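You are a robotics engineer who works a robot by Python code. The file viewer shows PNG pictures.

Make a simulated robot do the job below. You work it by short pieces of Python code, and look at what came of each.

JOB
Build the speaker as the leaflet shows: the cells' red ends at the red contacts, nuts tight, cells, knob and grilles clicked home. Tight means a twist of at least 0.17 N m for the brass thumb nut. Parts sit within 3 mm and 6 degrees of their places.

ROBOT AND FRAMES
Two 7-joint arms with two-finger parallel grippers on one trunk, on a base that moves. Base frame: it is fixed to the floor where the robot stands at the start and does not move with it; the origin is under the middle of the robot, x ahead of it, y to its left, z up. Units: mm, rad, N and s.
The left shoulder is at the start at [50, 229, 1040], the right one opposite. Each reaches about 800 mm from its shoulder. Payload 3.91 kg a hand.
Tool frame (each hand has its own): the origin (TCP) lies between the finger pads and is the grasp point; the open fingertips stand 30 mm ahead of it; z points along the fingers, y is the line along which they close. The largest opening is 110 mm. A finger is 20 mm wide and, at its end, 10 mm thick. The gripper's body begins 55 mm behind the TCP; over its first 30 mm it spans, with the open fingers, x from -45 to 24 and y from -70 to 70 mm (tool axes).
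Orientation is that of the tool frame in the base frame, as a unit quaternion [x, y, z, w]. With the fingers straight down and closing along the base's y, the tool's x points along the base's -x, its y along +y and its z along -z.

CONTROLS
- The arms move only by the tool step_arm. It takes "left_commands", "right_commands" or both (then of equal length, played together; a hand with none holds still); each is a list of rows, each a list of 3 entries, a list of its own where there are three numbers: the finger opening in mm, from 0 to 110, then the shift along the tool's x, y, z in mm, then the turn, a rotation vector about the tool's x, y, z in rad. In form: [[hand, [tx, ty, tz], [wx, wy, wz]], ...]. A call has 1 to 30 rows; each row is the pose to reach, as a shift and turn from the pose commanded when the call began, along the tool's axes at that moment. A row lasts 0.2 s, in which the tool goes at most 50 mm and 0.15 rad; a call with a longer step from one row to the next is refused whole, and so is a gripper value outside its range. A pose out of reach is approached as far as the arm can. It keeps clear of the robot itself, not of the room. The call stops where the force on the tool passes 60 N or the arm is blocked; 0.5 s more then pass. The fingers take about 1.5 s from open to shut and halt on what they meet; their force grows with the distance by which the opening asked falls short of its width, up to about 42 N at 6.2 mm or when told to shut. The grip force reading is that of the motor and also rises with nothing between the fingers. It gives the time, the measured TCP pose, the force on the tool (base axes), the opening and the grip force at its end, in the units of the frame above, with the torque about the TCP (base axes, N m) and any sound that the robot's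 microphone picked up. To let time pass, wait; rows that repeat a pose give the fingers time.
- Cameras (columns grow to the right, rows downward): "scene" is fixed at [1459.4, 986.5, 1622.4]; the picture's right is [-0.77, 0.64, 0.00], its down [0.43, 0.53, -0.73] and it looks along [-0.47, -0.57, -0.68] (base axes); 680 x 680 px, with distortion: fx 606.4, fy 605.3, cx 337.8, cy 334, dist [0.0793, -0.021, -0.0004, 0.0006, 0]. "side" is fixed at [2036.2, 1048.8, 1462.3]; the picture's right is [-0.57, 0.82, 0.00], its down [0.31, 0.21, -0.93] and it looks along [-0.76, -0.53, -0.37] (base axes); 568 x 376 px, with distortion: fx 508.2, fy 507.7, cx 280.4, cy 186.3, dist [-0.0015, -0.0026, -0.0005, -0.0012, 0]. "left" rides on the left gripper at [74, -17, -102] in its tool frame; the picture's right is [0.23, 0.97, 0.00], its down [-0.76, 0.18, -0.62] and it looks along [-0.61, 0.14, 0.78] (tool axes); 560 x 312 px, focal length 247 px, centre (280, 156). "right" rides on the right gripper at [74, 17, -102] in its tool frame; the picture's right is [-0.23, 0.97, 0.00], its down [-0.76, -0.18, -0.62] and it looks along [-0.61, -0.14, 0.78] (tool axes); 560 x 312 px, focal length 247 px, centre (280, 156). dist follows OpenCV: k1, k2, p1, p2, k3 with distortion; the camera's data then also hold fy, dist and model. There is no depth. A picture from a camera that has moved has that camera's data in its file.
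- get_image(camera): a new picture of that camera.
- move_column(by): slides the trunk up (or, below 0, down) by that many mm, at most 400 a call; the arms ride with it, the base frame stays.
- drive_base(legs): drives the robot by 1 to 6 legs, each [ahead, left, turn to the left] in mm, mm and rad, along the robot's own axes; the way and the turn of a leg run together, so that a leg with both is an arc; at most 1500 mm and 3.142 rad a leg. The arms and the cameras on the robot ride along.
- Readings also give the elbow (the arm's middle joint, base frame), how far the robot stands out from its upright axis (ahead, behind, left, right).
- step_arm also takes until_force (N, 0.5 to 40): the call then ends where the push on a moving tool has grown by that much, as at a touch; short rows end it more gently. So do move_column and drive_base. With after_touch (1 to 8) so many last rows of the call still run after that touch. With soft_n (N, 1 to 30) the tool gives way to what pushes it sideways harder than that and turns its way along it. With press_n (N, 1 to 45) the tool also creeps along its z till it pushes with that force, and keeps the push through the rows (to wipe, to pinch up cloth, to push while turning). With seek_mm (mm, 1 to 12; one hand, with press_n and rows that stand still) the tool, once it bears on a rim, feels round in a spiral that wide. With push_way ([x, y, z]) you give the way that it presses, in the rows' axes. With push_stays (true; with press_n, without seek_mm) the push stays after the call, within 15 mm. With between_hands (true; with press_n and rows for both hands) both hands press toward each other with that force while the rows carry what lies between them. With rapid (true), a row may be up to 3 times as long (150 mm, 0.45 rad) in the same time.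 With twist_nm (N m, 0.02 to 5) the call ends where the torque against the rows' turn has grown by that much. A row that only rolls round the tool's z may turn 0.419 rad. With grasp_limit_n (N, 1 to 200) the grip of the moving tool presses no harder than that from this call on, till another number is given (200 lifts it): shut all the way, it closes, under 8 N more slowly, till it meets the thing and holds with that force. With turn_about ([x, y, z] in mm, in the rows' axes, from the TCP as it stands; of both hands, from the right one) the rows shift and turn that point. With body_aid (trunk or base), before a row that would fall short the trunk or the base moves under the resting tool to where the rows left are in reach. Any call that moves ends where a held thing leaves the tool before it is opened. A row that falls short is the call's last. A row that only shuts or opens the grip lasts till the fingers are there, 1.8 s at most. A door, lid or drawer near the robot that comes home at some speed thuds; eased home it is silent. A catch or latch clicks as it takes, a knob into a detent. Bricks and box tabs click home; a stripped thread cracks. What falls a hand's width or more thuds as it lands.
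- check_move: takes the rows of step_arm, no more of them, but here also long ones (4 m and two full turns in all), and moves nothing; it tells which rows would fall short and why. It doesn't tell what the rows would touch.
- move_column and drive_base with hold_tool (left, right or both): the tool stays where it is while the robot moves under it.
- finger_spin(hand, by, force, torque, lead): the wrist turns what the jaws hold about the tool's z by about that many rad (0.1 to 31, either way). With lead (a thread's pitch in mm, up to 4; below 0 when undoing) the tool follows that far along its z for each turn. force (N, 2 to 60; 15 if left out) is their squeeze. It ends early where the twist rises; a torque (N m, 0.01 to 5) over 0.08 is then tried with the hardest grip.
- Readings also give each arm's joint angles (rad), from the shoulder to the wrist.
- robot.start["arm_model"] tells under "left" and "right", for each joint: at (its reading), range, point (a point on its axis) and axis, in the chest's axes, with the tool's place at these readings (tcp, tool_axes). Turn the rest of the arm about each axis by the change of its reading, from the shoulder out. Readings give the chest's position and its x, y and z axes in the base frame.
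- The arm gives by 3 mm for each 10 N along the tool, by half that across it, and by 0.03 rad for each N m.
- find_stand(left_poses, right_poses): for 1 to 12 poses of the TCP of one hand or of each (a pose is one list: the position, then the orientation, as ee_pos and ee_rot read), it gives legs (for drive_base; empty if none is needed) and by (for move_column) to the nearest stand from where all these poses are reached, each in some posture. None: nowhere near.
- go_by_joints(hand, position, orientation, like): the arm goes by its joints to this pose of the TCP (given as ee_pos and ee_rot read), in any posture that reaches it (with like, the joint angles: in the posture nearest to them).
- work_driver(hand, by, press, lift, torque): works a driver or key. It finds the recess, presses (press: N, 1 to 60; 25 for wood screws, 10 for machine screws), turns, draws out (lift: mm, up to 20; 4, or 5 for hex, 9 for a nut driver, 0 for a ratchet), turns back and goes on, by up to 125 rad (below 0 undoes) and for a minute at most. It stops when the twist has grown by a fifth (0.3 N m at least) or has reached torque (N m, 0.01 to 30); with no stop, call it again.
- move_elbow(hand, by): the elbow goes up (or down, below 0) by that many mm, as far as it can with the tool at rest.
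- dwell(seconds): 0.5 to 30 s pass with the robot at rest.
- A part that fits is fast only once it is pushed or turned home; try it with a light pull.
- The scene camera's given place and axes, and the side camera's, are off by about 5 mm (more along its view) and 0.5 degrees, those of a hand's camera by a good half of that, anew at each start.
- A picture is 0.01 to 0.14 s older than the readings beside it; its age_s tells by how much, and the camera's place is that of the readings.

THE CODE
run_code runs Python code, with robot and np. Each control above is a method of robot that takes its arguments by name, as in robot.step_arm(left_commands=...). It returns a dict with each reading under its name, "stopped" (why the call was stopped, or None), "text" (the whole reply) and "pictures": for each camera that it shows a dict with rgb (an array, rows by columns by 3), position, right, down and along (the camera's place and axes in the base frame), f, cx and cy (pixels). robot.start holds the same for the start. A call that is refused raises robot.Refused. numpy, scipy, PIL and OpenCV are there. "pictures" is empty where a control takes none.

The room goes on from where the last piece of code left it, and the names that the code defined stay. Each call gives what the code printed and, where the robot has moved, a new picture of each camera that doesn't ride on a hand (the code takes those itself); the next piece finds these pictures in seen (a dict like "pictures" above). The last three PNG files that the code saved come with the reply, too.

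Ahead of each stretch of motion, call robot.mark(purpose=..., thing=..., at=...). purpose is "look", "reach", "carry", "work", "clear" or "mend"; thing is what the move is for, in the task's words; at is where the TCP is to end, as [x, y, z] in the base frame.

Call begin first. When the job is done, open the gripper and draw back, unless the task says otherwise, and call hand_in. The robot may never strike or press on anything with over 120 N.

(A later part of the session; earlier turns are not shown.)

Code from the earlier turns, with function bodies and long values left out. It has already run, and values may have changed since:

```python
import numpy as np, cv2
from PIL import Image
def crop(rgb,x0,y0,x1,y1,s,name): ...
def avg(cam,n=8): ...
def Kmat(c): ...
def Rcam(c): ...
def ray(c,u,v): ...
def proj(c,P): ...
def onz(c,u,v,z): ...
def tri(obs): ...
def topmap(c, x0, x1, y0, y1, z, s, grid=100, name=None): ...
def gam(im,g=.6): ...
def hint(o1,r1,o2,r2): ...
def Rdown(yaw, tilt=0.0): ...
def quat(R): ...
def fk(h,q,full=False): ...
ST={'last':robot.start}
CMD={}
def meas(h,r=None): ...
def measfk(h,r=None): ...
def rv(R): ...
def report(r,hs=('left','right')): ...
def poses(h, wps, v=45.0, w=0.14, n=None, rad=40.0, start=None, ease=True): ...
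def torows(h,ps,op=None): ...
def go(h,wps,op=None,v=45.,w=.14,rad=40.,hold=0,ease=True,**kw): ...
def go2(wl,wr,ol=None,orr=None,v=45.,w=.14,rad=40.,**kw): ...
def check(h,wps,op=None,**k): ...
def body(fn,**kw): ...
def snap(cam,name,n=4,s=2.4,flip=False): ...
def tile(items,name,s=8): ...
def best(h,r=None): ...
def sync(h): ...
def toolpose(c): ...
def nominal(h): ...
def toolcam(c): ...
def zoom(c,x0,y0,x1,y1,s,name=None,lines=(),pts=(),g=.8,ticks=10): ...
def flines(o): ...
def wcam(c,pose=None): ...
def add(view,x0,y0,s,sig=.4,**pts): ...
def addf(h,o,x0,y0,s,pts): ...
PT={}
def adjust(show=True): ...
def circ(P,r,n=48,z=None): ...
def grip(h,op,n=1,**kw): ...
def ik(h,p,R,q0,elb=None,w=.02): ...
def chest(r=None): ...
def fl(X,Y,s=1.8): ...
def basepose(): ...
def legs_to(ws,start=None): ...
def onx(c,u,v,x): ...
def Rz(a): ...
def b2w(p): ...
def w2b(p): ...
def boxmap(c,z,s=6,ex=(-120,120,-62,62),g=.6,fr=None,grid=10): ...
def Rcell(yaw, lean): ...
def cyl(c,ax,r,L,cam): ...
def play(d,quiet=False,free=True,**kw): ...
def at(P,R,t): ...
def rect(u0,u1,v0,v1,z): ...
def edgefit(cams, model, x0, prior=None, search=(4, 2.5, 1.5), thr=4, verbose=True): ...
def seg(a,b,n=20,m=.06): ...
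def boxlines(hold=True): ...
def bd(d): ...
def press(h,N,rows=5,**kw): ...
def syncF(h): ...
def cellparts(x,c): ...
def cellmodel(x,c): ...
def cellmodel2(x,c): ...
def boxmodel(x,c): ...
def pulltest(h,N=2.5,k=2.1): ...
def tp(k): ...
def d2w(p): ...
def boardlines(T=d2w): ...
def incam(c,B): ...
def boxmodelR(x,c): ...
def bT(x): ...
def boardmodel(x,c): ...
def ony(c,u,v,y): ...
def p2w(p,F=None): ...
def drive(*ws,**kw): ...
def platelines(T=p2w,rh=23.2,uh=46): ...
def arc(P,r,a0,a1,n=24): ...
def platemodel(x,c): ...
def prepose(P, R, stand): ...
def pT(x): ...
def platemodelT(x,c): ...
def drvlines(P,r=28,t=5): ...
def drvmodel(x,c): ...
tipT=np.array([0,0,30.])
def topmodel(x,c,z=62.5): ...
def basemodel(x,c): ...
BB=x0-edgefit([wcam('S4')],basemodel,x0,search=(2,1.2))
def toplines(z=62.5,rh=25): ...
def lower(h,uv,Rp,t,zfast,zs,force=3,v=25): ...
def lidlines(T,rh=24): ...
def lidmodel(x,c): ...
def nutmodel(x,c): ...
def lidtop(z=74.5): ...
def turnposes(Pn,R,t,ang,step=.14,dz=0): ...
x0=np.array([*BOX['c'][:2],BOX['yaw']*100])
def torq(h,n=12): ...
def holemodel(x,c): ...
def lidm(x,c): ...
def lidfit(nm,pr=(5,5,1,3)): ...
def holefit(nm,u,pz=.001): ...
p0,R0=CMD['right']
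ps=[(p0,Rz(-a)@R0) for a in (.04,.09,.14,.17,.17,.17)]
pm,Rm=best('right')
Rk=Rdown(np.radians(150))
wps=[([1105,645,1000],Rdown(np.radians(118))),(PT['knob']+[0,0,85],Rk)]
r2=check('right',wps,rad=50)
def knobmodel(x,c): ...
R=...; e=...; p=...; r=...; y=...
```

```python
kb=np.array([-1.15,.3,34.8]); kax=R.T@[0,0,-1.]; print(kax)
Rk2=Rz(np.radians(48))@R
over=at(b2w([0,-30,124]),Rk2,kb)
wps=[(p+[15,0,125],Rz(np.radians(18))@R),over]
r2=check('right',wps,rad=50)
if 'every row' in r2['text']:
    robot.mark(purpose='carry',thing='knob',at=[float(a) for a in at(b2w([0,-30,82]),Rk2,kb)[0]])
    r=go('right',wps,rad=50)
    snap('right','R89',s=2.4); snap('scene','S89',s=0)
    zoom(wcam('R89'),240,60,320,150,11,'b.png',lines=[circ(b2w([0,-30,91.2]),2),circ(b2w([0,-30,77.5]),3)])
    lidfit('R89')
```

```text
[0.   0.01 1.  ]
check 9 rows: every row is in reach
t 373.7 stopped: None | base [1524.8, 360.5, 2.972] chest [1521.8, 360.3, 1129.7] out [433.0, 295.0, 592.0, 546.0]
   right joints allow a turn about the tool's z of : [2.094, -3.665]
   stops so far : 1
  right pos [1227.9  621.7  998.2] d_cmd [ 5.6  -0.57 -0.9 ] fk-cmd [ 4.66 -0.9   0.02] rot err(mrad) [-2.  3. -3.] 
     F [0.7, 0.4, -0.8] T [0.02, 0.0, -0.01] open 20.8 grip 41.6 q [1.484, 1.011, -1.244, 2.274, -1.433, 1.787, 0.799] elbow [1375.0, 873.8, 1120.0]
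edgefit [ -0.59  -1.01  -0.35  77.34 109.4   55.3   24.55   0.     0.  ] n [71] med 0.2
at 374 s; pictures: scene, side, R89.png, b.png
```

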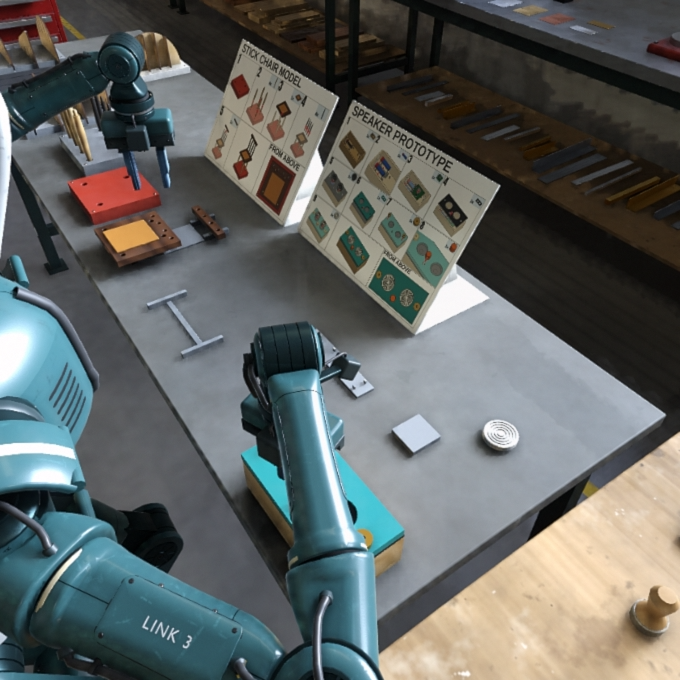

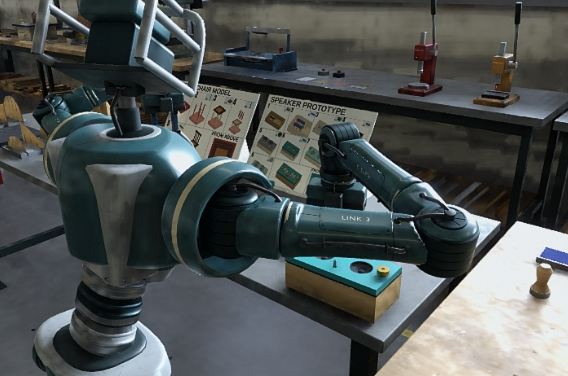

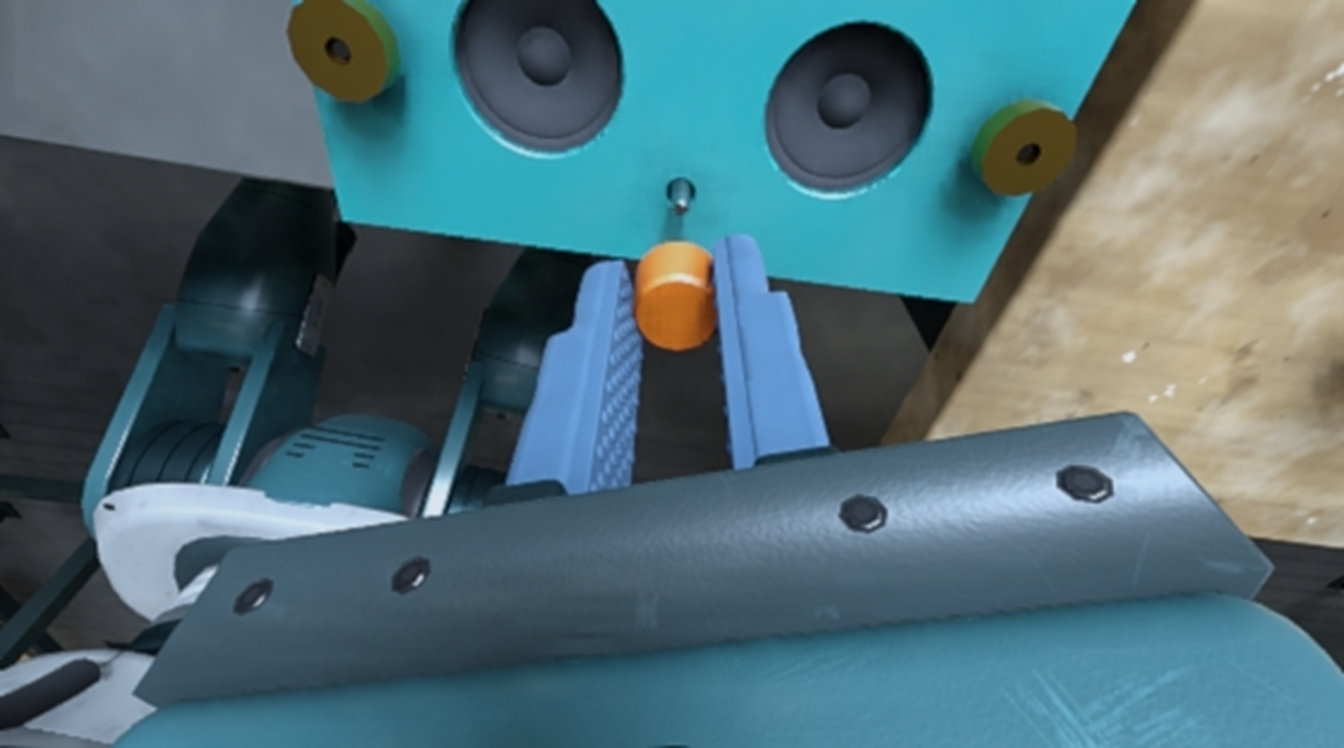

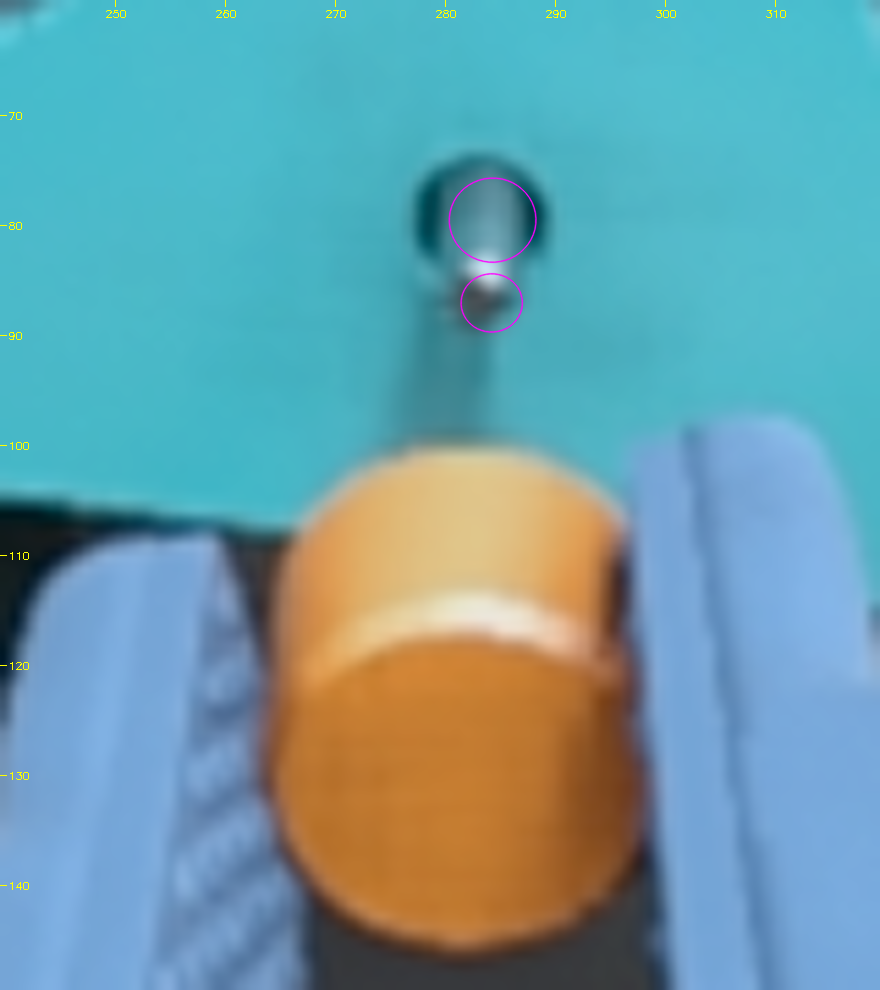

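```python
sh=w2b(onz(wcam('R89'),283.1,86.8,b2w([0,0,91.2])[2])); print('shaft',sh)
l0=lidfit('R89')
def lid2b(l,q): return Rz(l[2]/100)@np.array([q[0],q[1],0])+[l[0],l[1],l[3]+q[2]]
def b2lid(l,q): return Rz(-l[2]/100)@(np.array(q)-[l[0],l[1],l[3]])
shl=b2lid(l0,sh); print(shl)
sync('right')
r=go('right',[at(b2w([sh[0],sh[1],96]),Rk2,kb)],v=15)
snap('right','R90',s=0); l1=lidfit('R90'); p,R=best('right'); e=w2b(p+R@kb); tg=lid2b(l1,shl); print(e,tg)
d=tg-e; d[2]=0; print(d)
if np.linalg.norm(d)<3 and not r['stopped']:
    p0,R0=CMD['right']
    r=play({'right':([(p0+bd(d)+[0,0,z-e[2]],R0) for z in (94.5,93,91.5,90,88.5,87,85.5,84,82.5,81,79.5,78)],None)},until_force=3)
    p,R=best('right'); snap('right','R91',s=0); l2=lidfit('R91'); print(w2b(p+R@kb),lid2b(l2,shl))
    zoom(wcam('R91'),220,70,350,180,8,'a.png')
    snap('side','D91',s=0); zoom(wcam('D91'),275,225,445,330,7,'b.png',g=.7)
```

```text
shaft [ -0.81 -29.92  91.2 ]
edgefit [ -0.59  -1.01  -0.35  77.34 109.4   55.3   24.55   0.     0.  ] n [71] med 0.2
[ -0.12 -28.91  13.86]
t 374.8 stopped: None | base [1524.8, 360.5, 2.972] chest [1521.8, 360.3, 1129.7] out [441.0, 295.0, 592.0, 545.0]
   right joints allow a turn about the tool's z of : [2.094, -3.665]
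   stops so far : 1
  right pos [1219.8  623.7  972. ] d_cmd [-2.37  2.23  0.9 ] fk-cmd [-2.33  1.32  0.28] rot err(mrad) [-2.  1.  5.] 
     F [0.4, 0.7, 0.5] T [-0.02, 0.02, 0.02] open 20.8 grip 42.2 q [1.422, 1.011, -1.283, 2.262, -1.52, 1.742, 0.764] elbow [1378.9, 875.4, 1108.4]
edgefit [  0.02  -1.01  -0.13  77.77 109.4   55.3   24.55   0.     0.  ] n [83] med 0.25
[  0.75 -27.42  96.59] [ -0.14 -29.93  91.64]
[-0.89 -2.5   0.  ]
t 377.7 stopped: stopped in row 12 (right hand): the force on the tool changed by as much as was asked; the commanded pose now lies on the row's line, as far along as the tool got | base [1524.8, 360.5, 2.972] chest [1521.9, 360.3, 1129.7] out [438.0, 295.0, 592.0, 545.0]
   right joints allow a turn about the tool's z of : [2.094, -3.665]
   heard : snap
   stops so far : 1
   stopped in row 12 (right hand) : the force on the tool changed by as much as was asked; the commanded pose now lies on the row's line, as far along as the tool got
  right pos [1222.6  621.8  956.6] d_cmd [-0.57  0.3   3.73] fk-cmd [-1.56  0.    3.58] rot err(mrad) [1. 1. 2.] 
     F [0.5, -0.4, 0.3] T [0.02, -0.02, 0.03] open 20.8 grip 42.1 q [1.388, 1.016, -1.302, 2.276, -1.566, 1.714, 0.768] elbow [1380.5, 873.3, 1100.7]
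edgefit [ -0.43  -0.52  -0.15  78.   109.4   55.3   24.55   0.     0.  ] n [79] med 0.25
[ -0.66 -29.73  81.42] [ -0.6  -29.43  91.86]
at 378 s; pictures: scene, side, a.png, b.png
```

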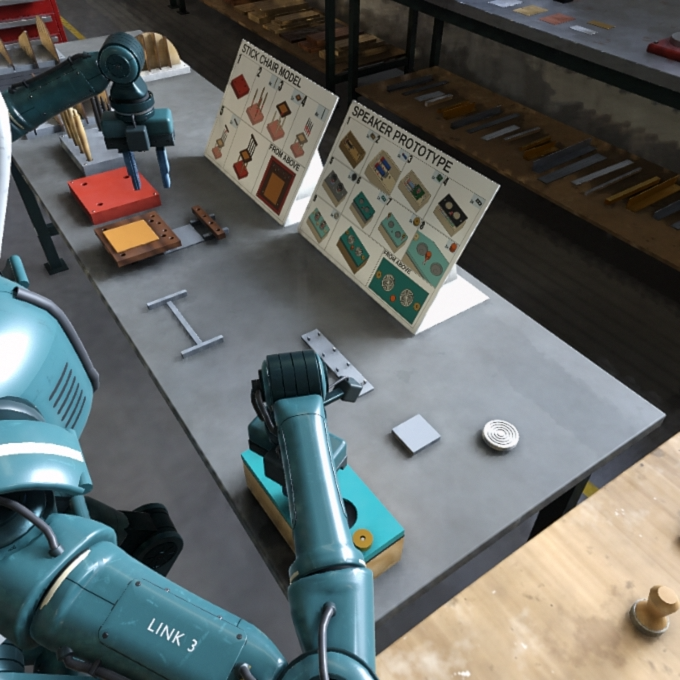

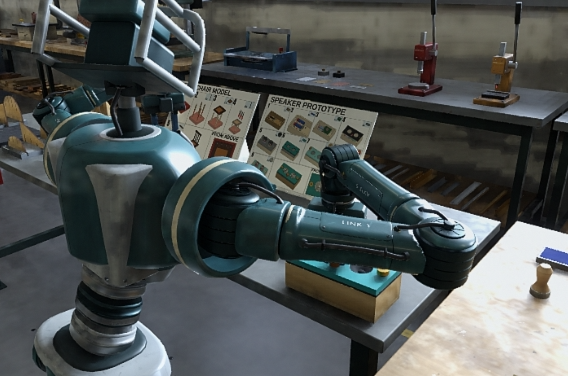

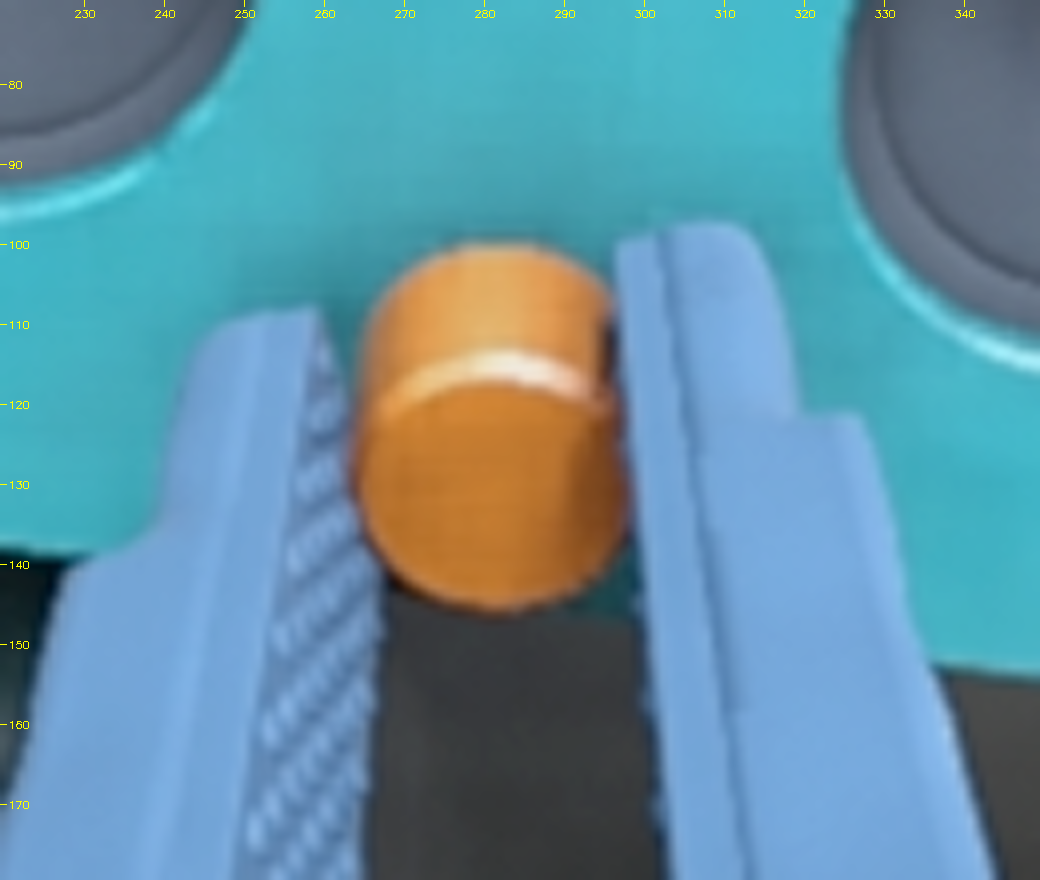

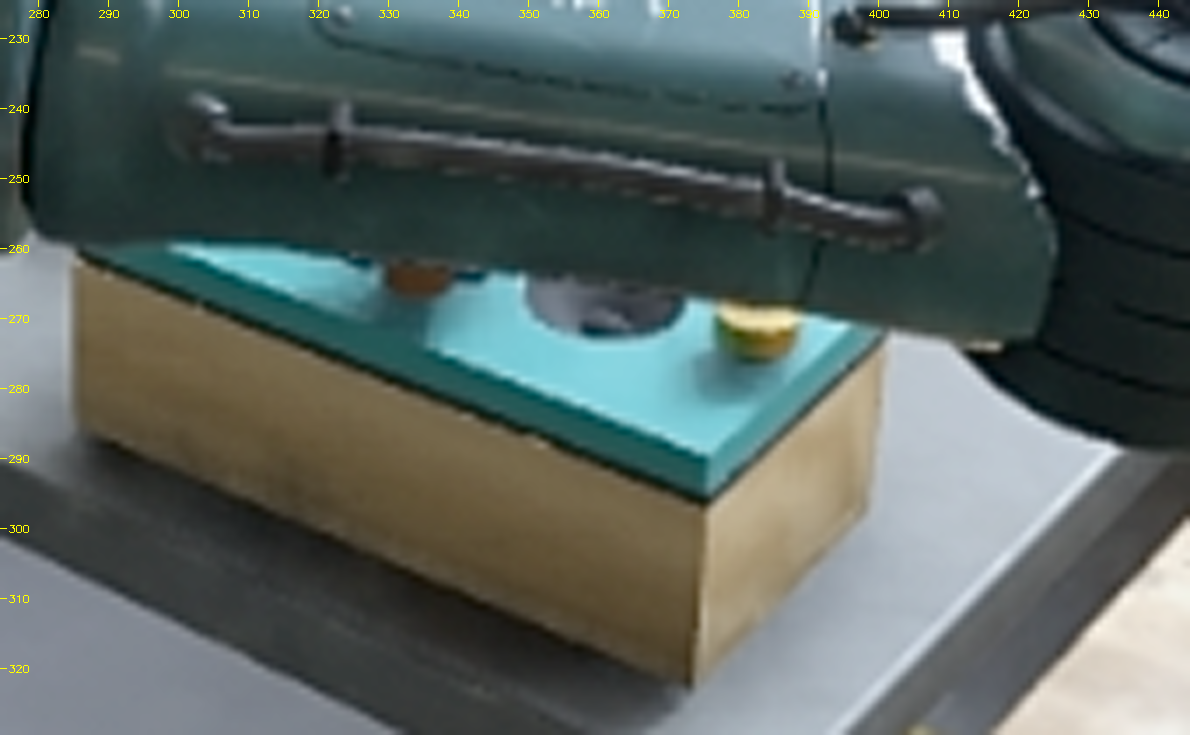

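```python
robot.mark(purpose='work',thing='knob',at=[float(a) for a in p])
r=press('right',12,5); p,R=best('right'); print(w2b(p+R@kb))
r=pulltest('right',2.5); p,R=best('right'); print(w2b(p+R@kb))
snap('right','R92',s=0); l2=lidfit('R92'); zoom(wcam('R92'),220,70,350,180,8,'a.png')
```

```text
t 378.8 stopped: None | base [1524.8, 360.5, 2.972] chest [1523.2, 360.5, 1129.6] out [438.0, 295.0, 592.0, 545.0]
   left_mean force : [-0.08, 0.0, -0.1]
   right_mean force : [1.31, 0.49, 11.15]
   right joints allow a turn about the tool's z of : [2.094, -3.665]
   stops so far : 1
  right pos [1222.7  621.7  956.5] d_cmd [ 0.59  0.05 -0.02] fk-cmd [ 1.05  0.63 -0.99] rot err(mrad) [ 3. -1.  1.] 
     F [1.9, 1.1, 12.4] T [0.07, -0.12, -0.02] open 20.8 grip 42.4 q [1.384, 1.016, -1.302, 2.276, -1.569, 1.716, 0.768] elbow [1380.5, 873.3, 1100.7]
[ -0.18 -30.55  80.92]
t 379.9 stopped: None | base [1524.8, 360.5, 2.972] chest [1522.9, 359.2, 1129.9] out [438.0, 295.0, 592.0, 546.0]
   left_mean force : [-0.33, -0.01, 0.2]
   right_mean force : [-0.49, 0.63, -1.31]
   right joints allow a turn about the tool's z of : [2.094, -3.665]
   stops so far : 1
  right pos [1223.3  621.8  957.2] d_cmd [ 0.37 -0.19 -0.  ] fk-cmd [ 0.65 -1.74  0.97] rot err(mrad) [-2.  1.  2.] 
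     F [-1.1, 1.4, -1.4] T [0.04, 0.01, -0.01] open 20.8 grip 42.1 q [1.389, 1.016, -1.297, 2.278, -1.56, 1.719, 0.768] elbow [1380.5, 873.3, 1100.7]
rose by [ 0.51 -0.96  1.68]
[ -1.2  -31.1   82.59]
edgefit [ -1.02  -1.78  -0.06  77.47 109.4   55.3   24.55   0.     0.  ] n [84] med 0.26
at 380 s; pictures: scene, side, a.png
```

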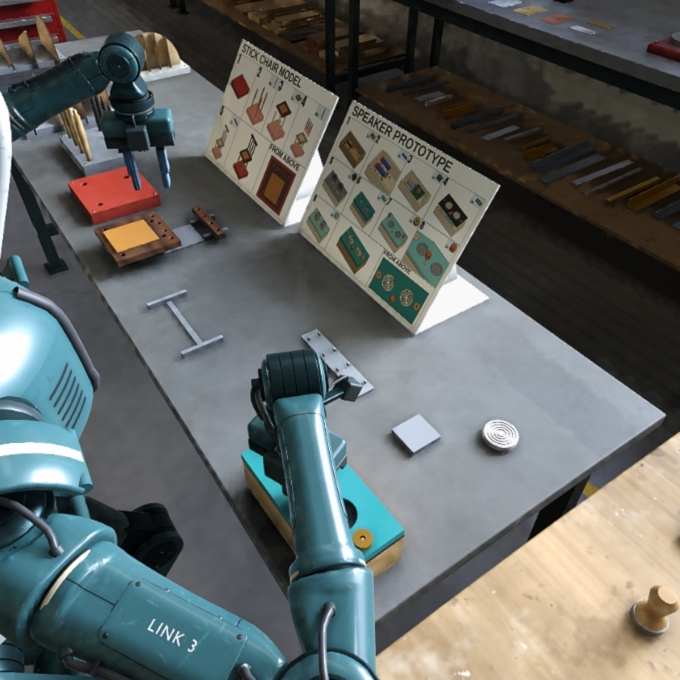

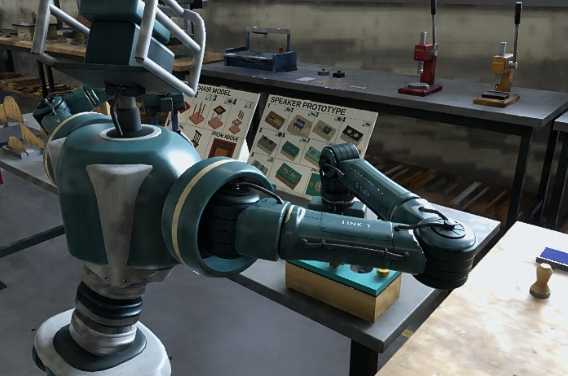

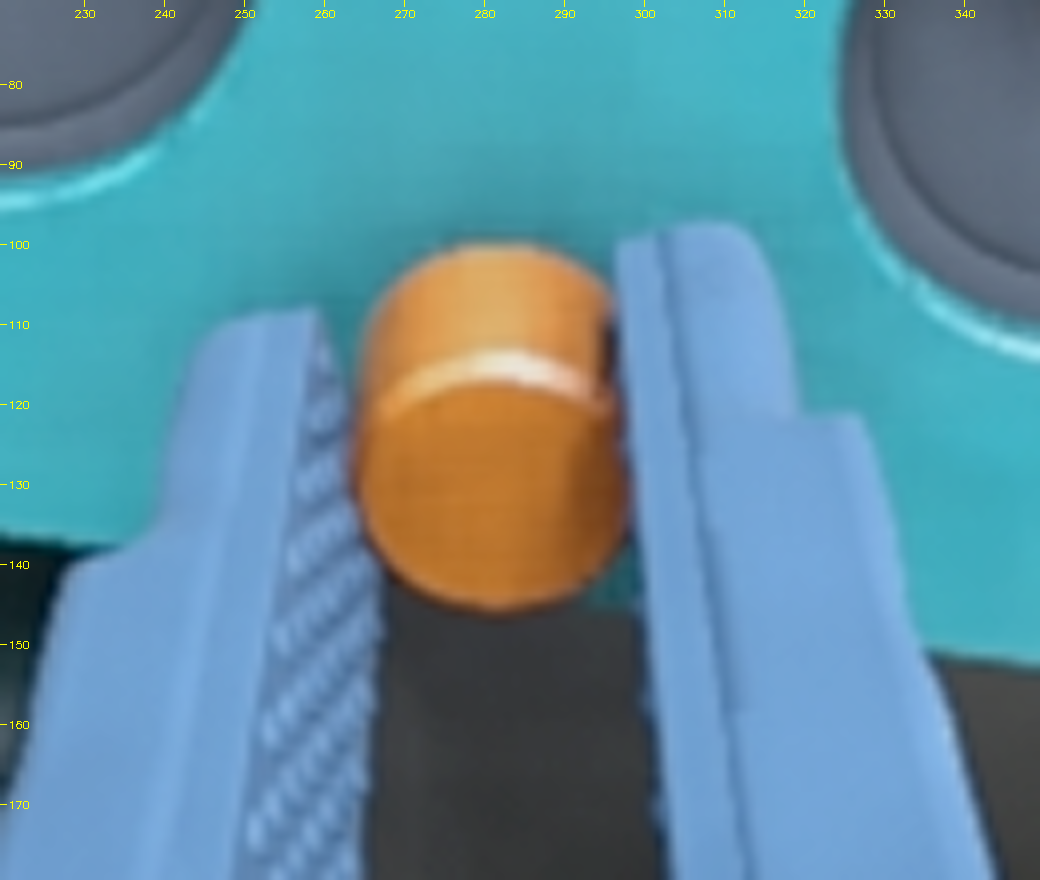

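```python
robot.mark(purpose='work',thing='knob',at=[float(a) for a in p-[0,0,1.7]])
r=press('right',18,6); p,R=best('right'); print(w2b(p+R@kb))
snap('right','R93',s=0); l2=lidfit('R93'); zoom(wcam('R93'),220,70,350,180,8,'a.png')
```

```text
t 381.3 stopped: None | base [1524.8, 360.5, 2.972] chest [1523.2, 361.4, 1130.2] out [437.0, 295.0, 592.0, 545.0]
   left_mean force : [-0.01, 0.33, -0.02]
   right_mean force : [0.09, 1.6, 15.02]
   right joints allow a turn about the tool's z of : [2.094, -3.665]
   stops so far : 1
  right pos [1223.7  621.3  956.6] d_cmd [ 0.77 -0.69 -0.6 ] fk-cmd [ 0.58  0.19 -0.79] rot err(mrad) [ 1.  6. -0.] 
     F [0.7, 2.2, 17.4] T [0.15, -0.07, 0.0] open 20.8 grip 42.1 q [1.382, 1.014, -1.299, 2.281, -1.573, 1.717, 0.771] elbow [1379.8, 874.2, 1102.1]
[ -0.36 -31.05  81.4 ]
edgefit [  0.15  -1.56  -0.08  78.08 109.4   55.3   24.55   0.     0.  ] n [82] med 0.25
at 381 s; pictures: scene, side, a.png
```

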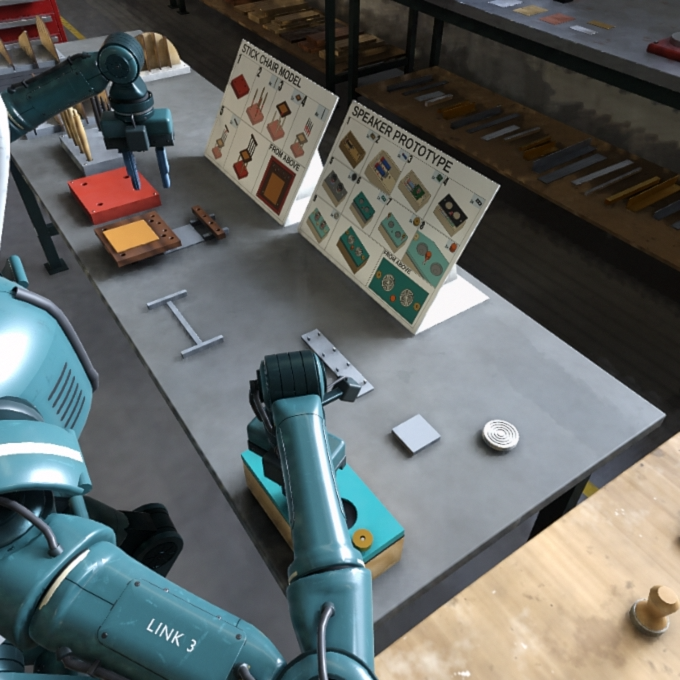

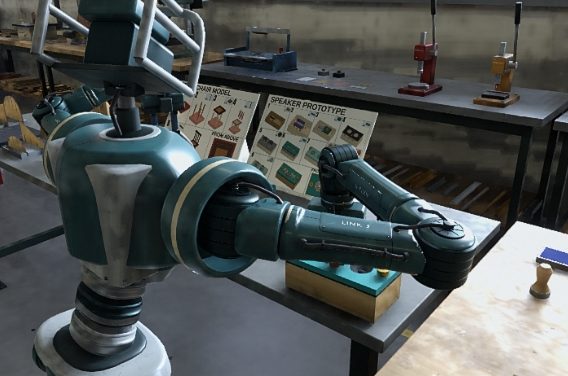

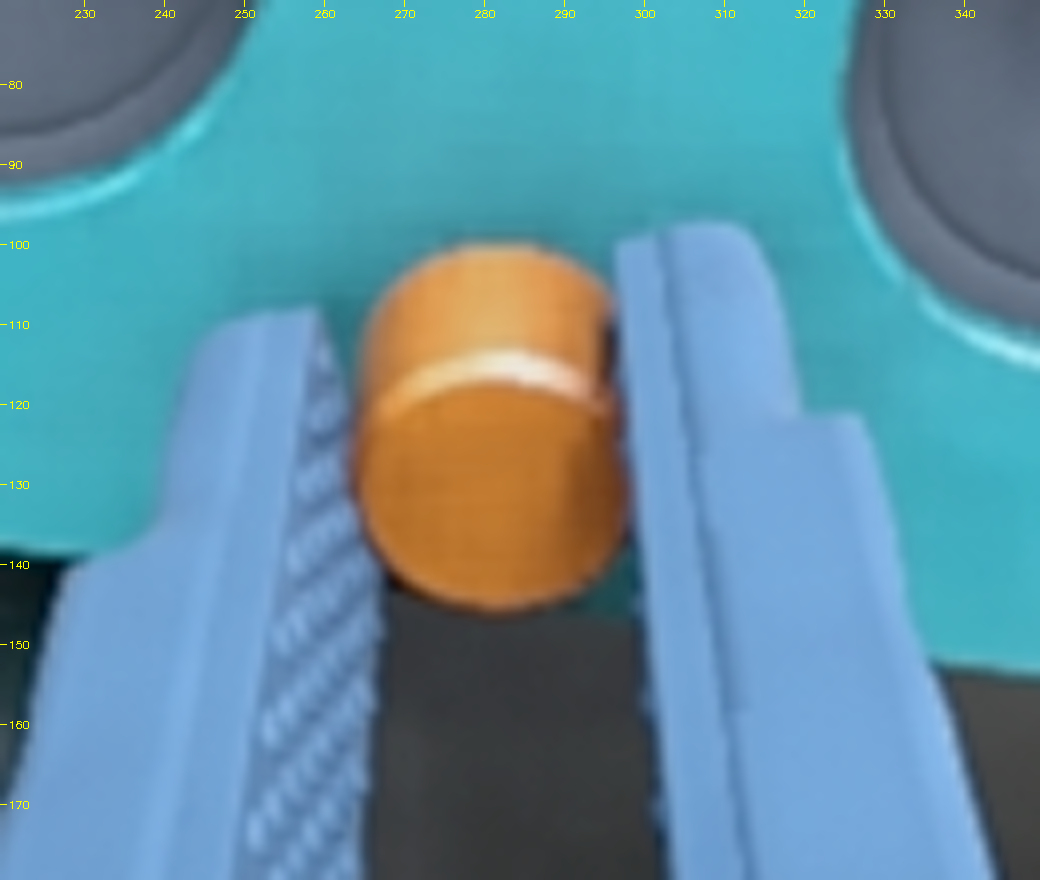

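```python
ims=[]
for nm in ('L70','L72','R77','R78'):
    c=wcam(nm); u,v=proj(c,PT['gr1'])[0].astype(int); print(nm,u,v)
    x0_=int(np.clip(u-60,0,440)); y0_=int(np.clip(v-50,0,212))
    ims.append(zoom(c,x0_,y0_,x0_+120,y0_+100,6,None,g=.7))
Image.fromarray(np.vstack([np.hstack(ims[:2]),np.hstack(ims[2:])])).save('a.png')
xg=edgefit([wcam(n) for n in ('L70','L72','L73','R77','R78','S80')],drvmodel,[*PT['gr1'],27,6],search=(2.5,1.5,1))
zoom(wcam('R78'),440,60,560,190,7,'b.png',lines=drvmodel(xg,wcam('R78')),g=.6)
zoom(wcam('D77'),402,225,442,255,24,'c.png',g=.9)
```

```text
L70 410 53
L72 406 66
R77 510 96
R78 583 140
edgefit [1115.57  459.09  850.66   27.39    6.95] n [42, 37, 38, 21, 15, 32] med 0.33
at 381 s; pictures: a.png, b.png, c.png
```

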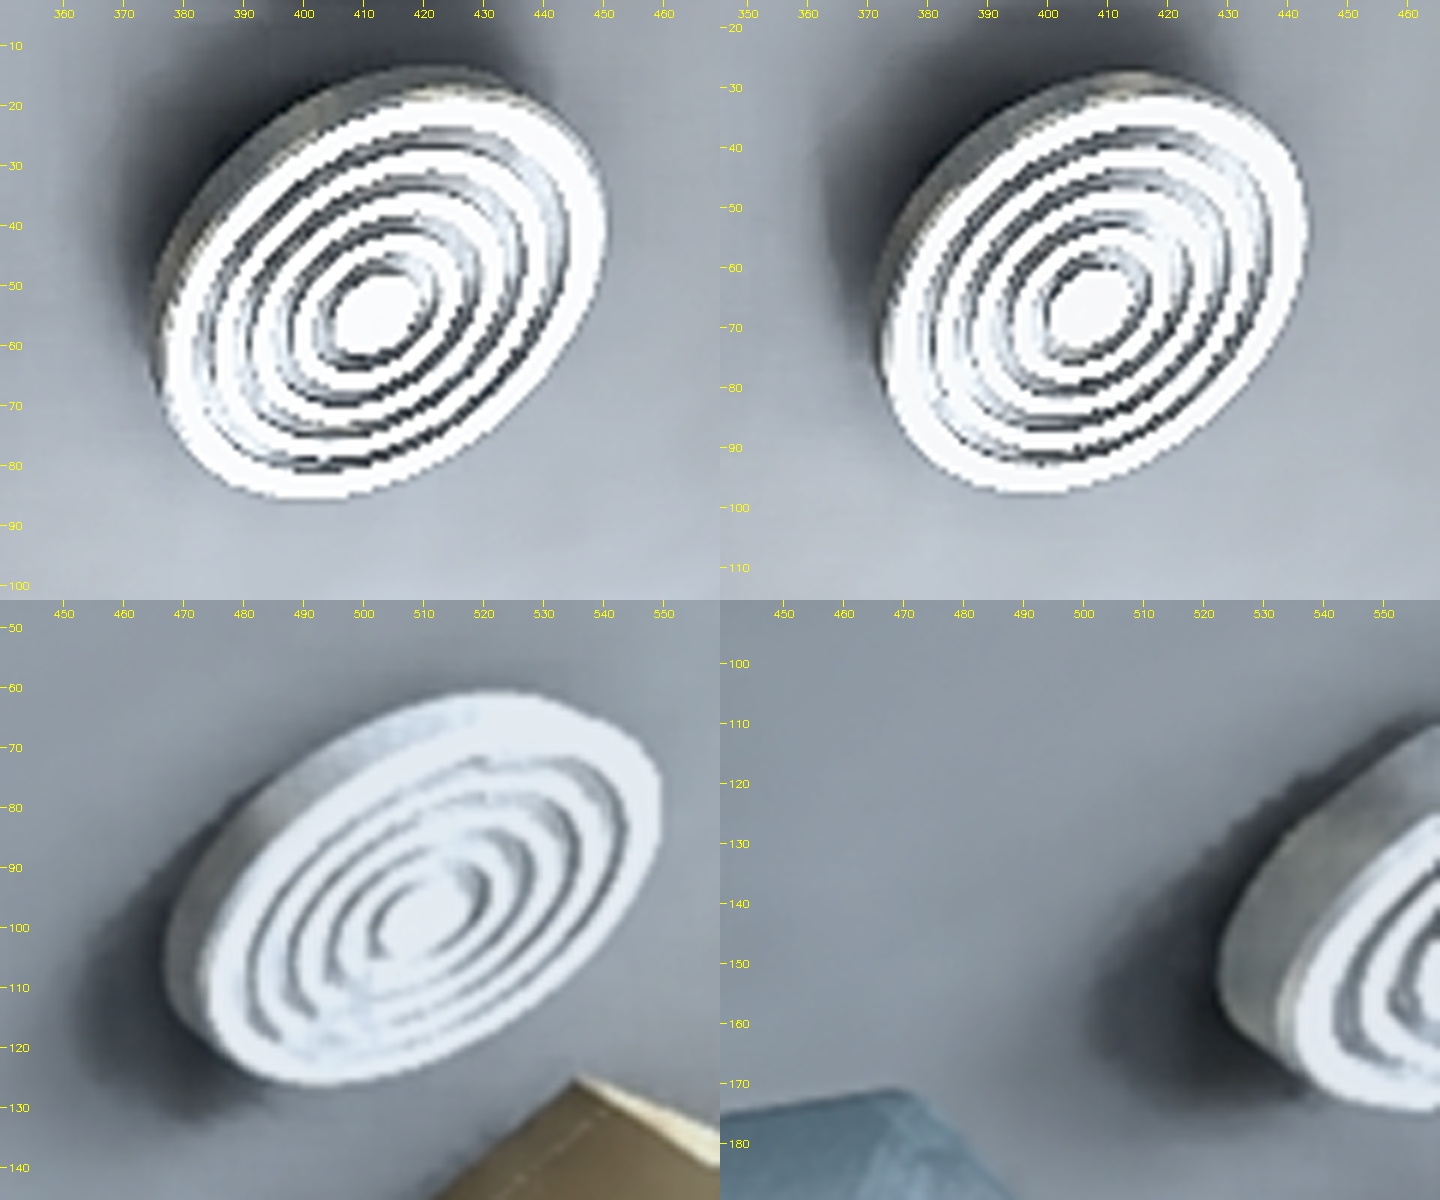

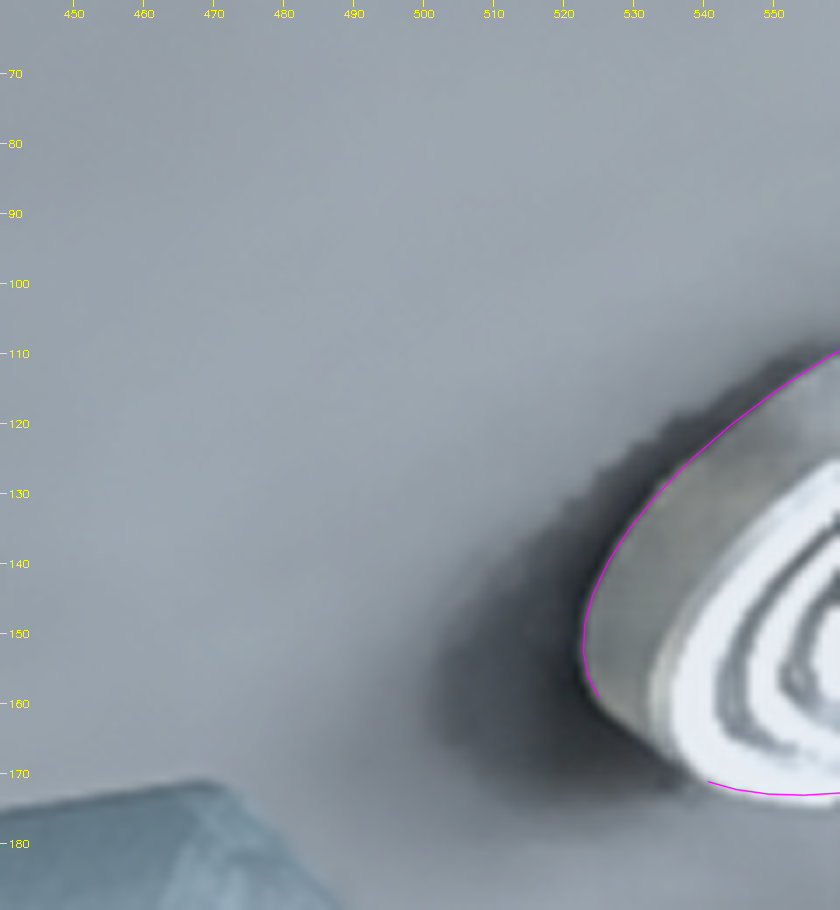

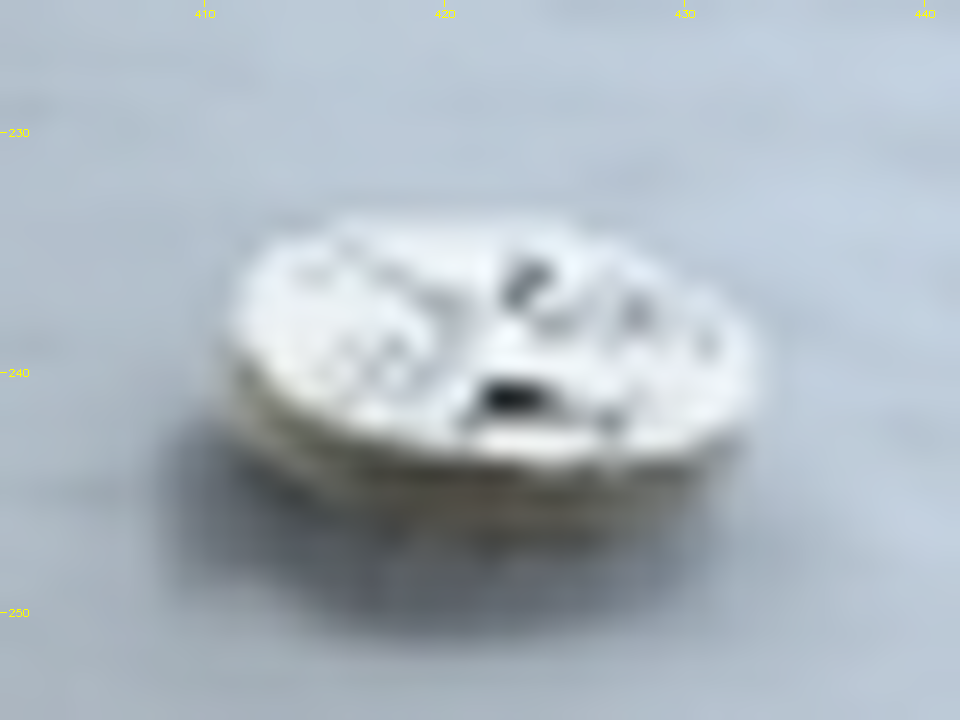

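```python
PT['gr1']=xg[:3].copy()
pm,Rm=best('right'); F=ST['last']['right_force'][2]; CMD['right']=(pm-[0,0,F/2.4],Rm)
rel=(pm-[0,0,1.2],Rm)
Rg=Rdown(np.radians(258))
robot.mark(purpose='clear',thing='knob',at=[float(a) for a in pm+[0,0,30]])
r=play({'right':([rel,rel]+poses('right',[(pm+[0,0,30],None)],v=25,start=rel),[0]+[38]*10)})
wps=[([1135,490,1005],Rdown(np.radians(245))),(PT['gr1']+[0,0,85],Rg)]
r2=check('right',wps,op=72,rad=45)
if not r['stopped'] and 'every row' in r2['text']:
    print([ (w2b(a[0]+a[1]@tipT)).round().tolist() for a in poses('right',wps,rad=45)])
    robot.mark(purpose='reach',thing='near grille',at=[float(a) for a in PT['gr1']+[0,0,24.2]])
    r=go('right',wps,op=72,rad=45)
    snap('right','R94',s=2.4); snap('scene','S94',s=0)
    y=edgefit([wcam('R94')],drvmodel,xg,prior=[9,9,.01,1,1],search=(4,2,1.2))
    u,v=proj(wcam('R94'),y[:3])[0].astype(int)
    zoom(wcam('R94'),u-50,v-45,u+50,v+45,9,'a.png',lines=drvmodel(y,wcam('R94')))
```

```text
t 383.0 stopped: None | base [1524.8, 360.5, 2.972] chest [1521.9, 360.4, 1128.8] out [438.0, 295.0, 592.0, 544.0]
   right joints allow a turn about the tool's z of : [2.094, -3.665]
   stops so far : 1
  right pos [1222.4  620.6  985.3] d_cmd [-1.21 -1.14 -1.21] fk-cmd [-1.34 -1.15 -2.26] rot err(mrad) [-5. -9. -1.] 
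     F [0.7, 0.8, -0.4] T [0.03, -0.01, 0.0] open 37.7 grip 0.0 q [1.44, 1.0, -1.25, 2.265, -1.482, 1.775, 0.784] elbow [1374.1, 872.4, 1112.6]
check 10 rows: every row is in reach
[[-12.0, -23.0, 116.0], [-33.0, -11.0, 119.0], [-54.0, 1.0, 122.0], [-75.0, 13.0, 126.0], [-95.0, 25.0, 129.0], [-116.0, 37.0, 130.0], [-135.0, 48.0, 123.0], [-154.0, 59.0, 101.0], [-165.0, 65.0, 77.0], [-170.0, 68.0, 65.0]]
t 385.6 stopped: None | base [1524.8, 360.5, 2.972] chest [1522.7, 360.1, 1127.4] out [474.0, 295.0, 592.0, 373.0]
   right joints allow a turn about the tool's z of : [3.142, -2.793]
   stops so far : 1
  right pos [1115.5  458.7  935.8] d_cmd [-0.07 -0.39  0.14] fk-cmd [ 0.07 -0.96  0.21] rot err(mrad) [ 3. -3.  1.] 
     F [-0.8, -0.9, -0.2] T [0.04, 0.0, 0.0] open 72.0 grip 0.1 q [1.47, 0.354, -1.459, 1.759, -1.649, 1.665, -0.138] elbow [1233.5, 735.1, 1101.6]
edgefit [1115.73  459.37  850.66   27.4     7.12] n [38] med 0.09
at 386 s; pictures: scene, side, R94.png, a.png
```

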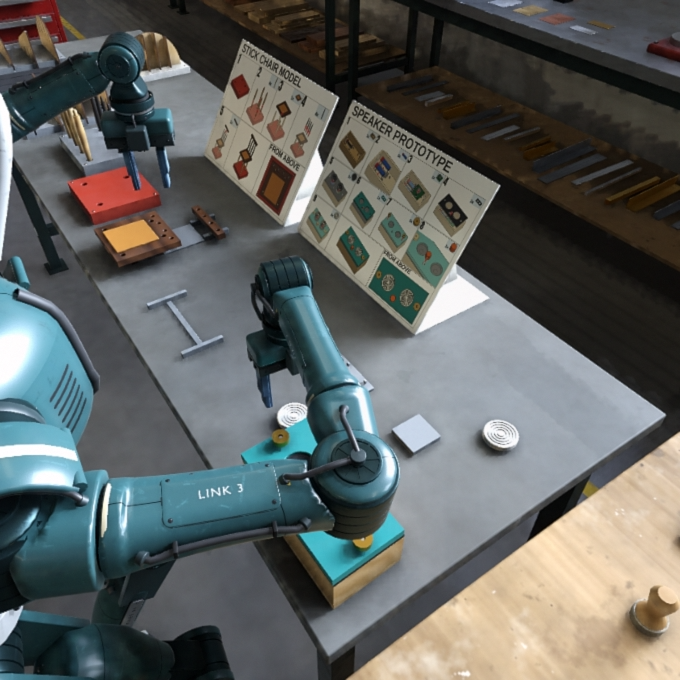

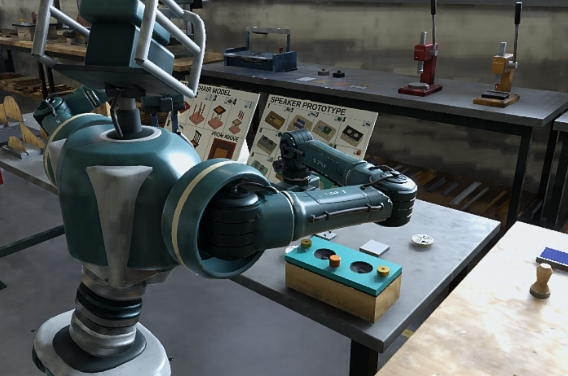

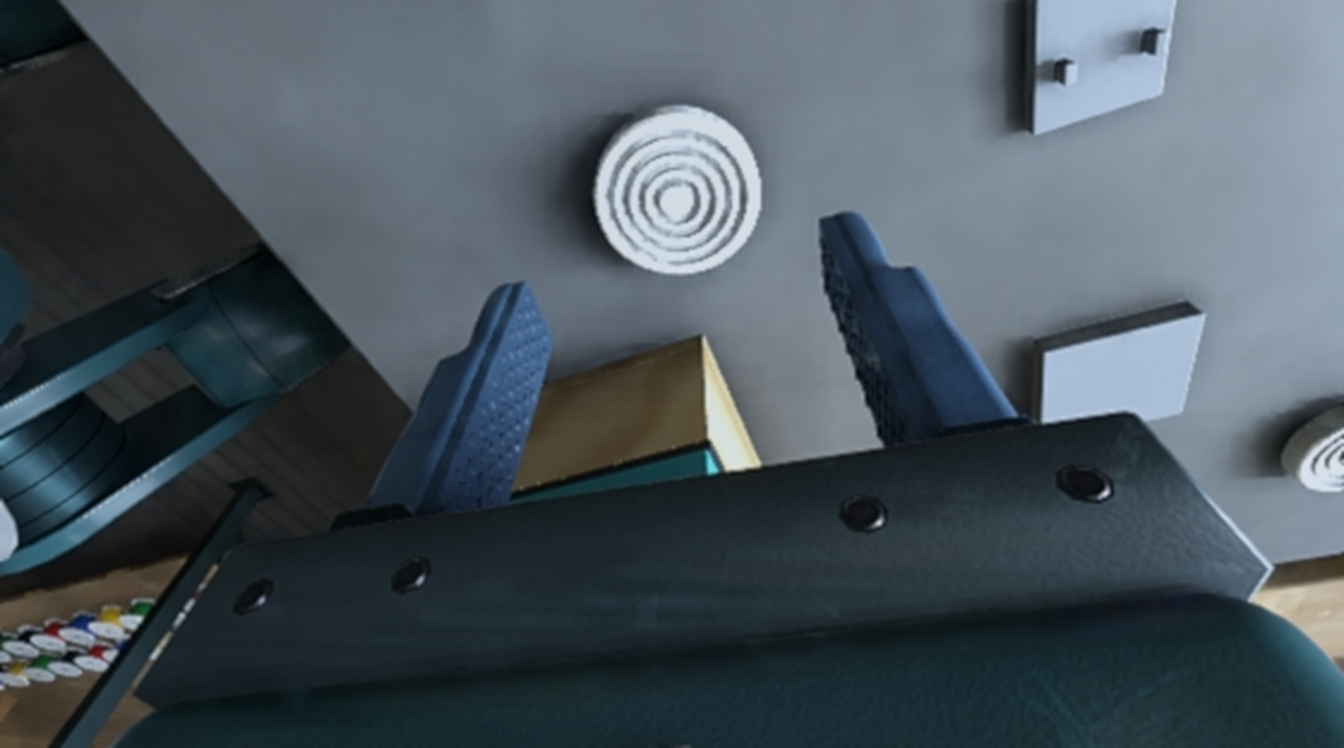

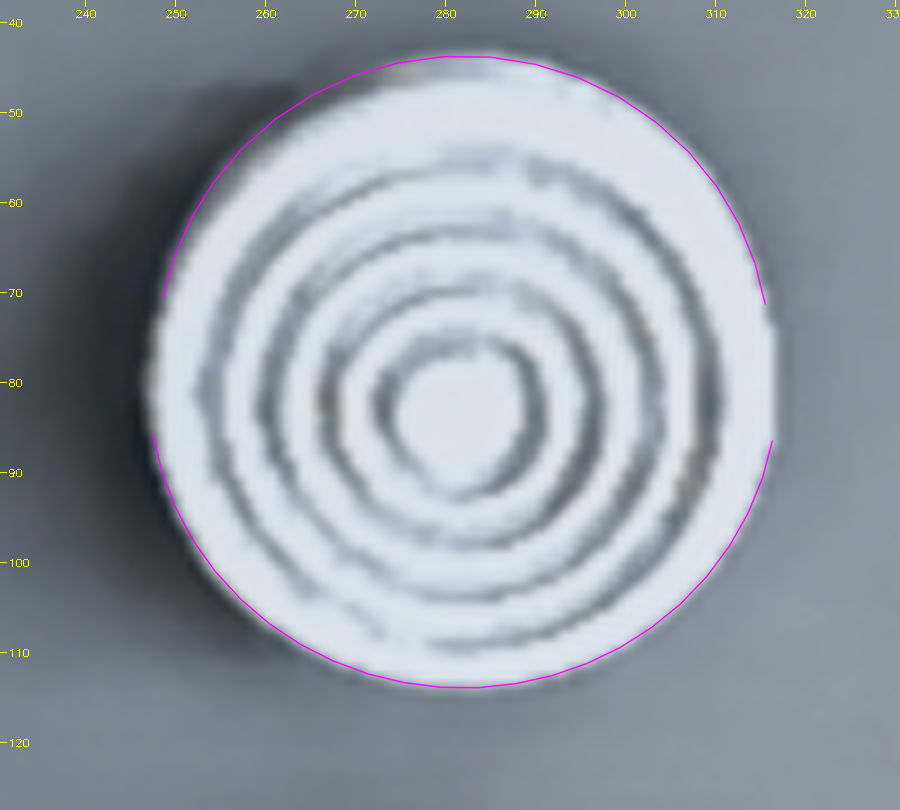

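```python
snap('side','D94',s=0); zoom(wcam('D94'),275,225,445,330,7,'b.png',g=.7)
r=go('right',[([y[0],y[1],874.9],Rg)],v=25,until_force=4)
snap('right','R95',s=0); p,R=best('right')
y=edgefit([wcam('R95')],drvmodel,[*y[:3],27.4,7.0],prior=[9,9,3,.001,.001],search=(4,2,1.2)); e=R.T@(y[:3]-p); print('top in tool',e)
zoom(wcam('R95'),190,60,380,200,6,'a.png',lines=drvmodel(y,wcam('R95')))
```

```text
t 388.4 stopped: None | base [1524.8, 360.5, 2.972] chest [1522.6, 360.1, 1127.4] out [475.0, 295.0, 592.0, 372.0]
   right joints allow a turn about the tool's z of : [3.316, -2.793]
   stops so far : 1
  right pos [1114.1  460.8  875.5] d_cmd [-1.63  1.43  0.6 ] fk-cmd [-0.59  0.81  1.26] rot err(mrad) [ 3. -3.  1.] 
     F [-0.4, 0.4, -0.1] T [0.0, 0.02, -0.02] open 72.0 grip 0.0 q [1.375, 0.36, -1.534, 1.74, -1.756, 1.571, -0.155] elbow [1239.2, 731.7, 1069.0]
edgefit [1115.2   459.39  850.47   27.4     7.  ] n [43] med 0.12
top in tool [ 1.01 -0.76 25.36]
at 388 s; pictures: scene, side, b.png, a.png
```

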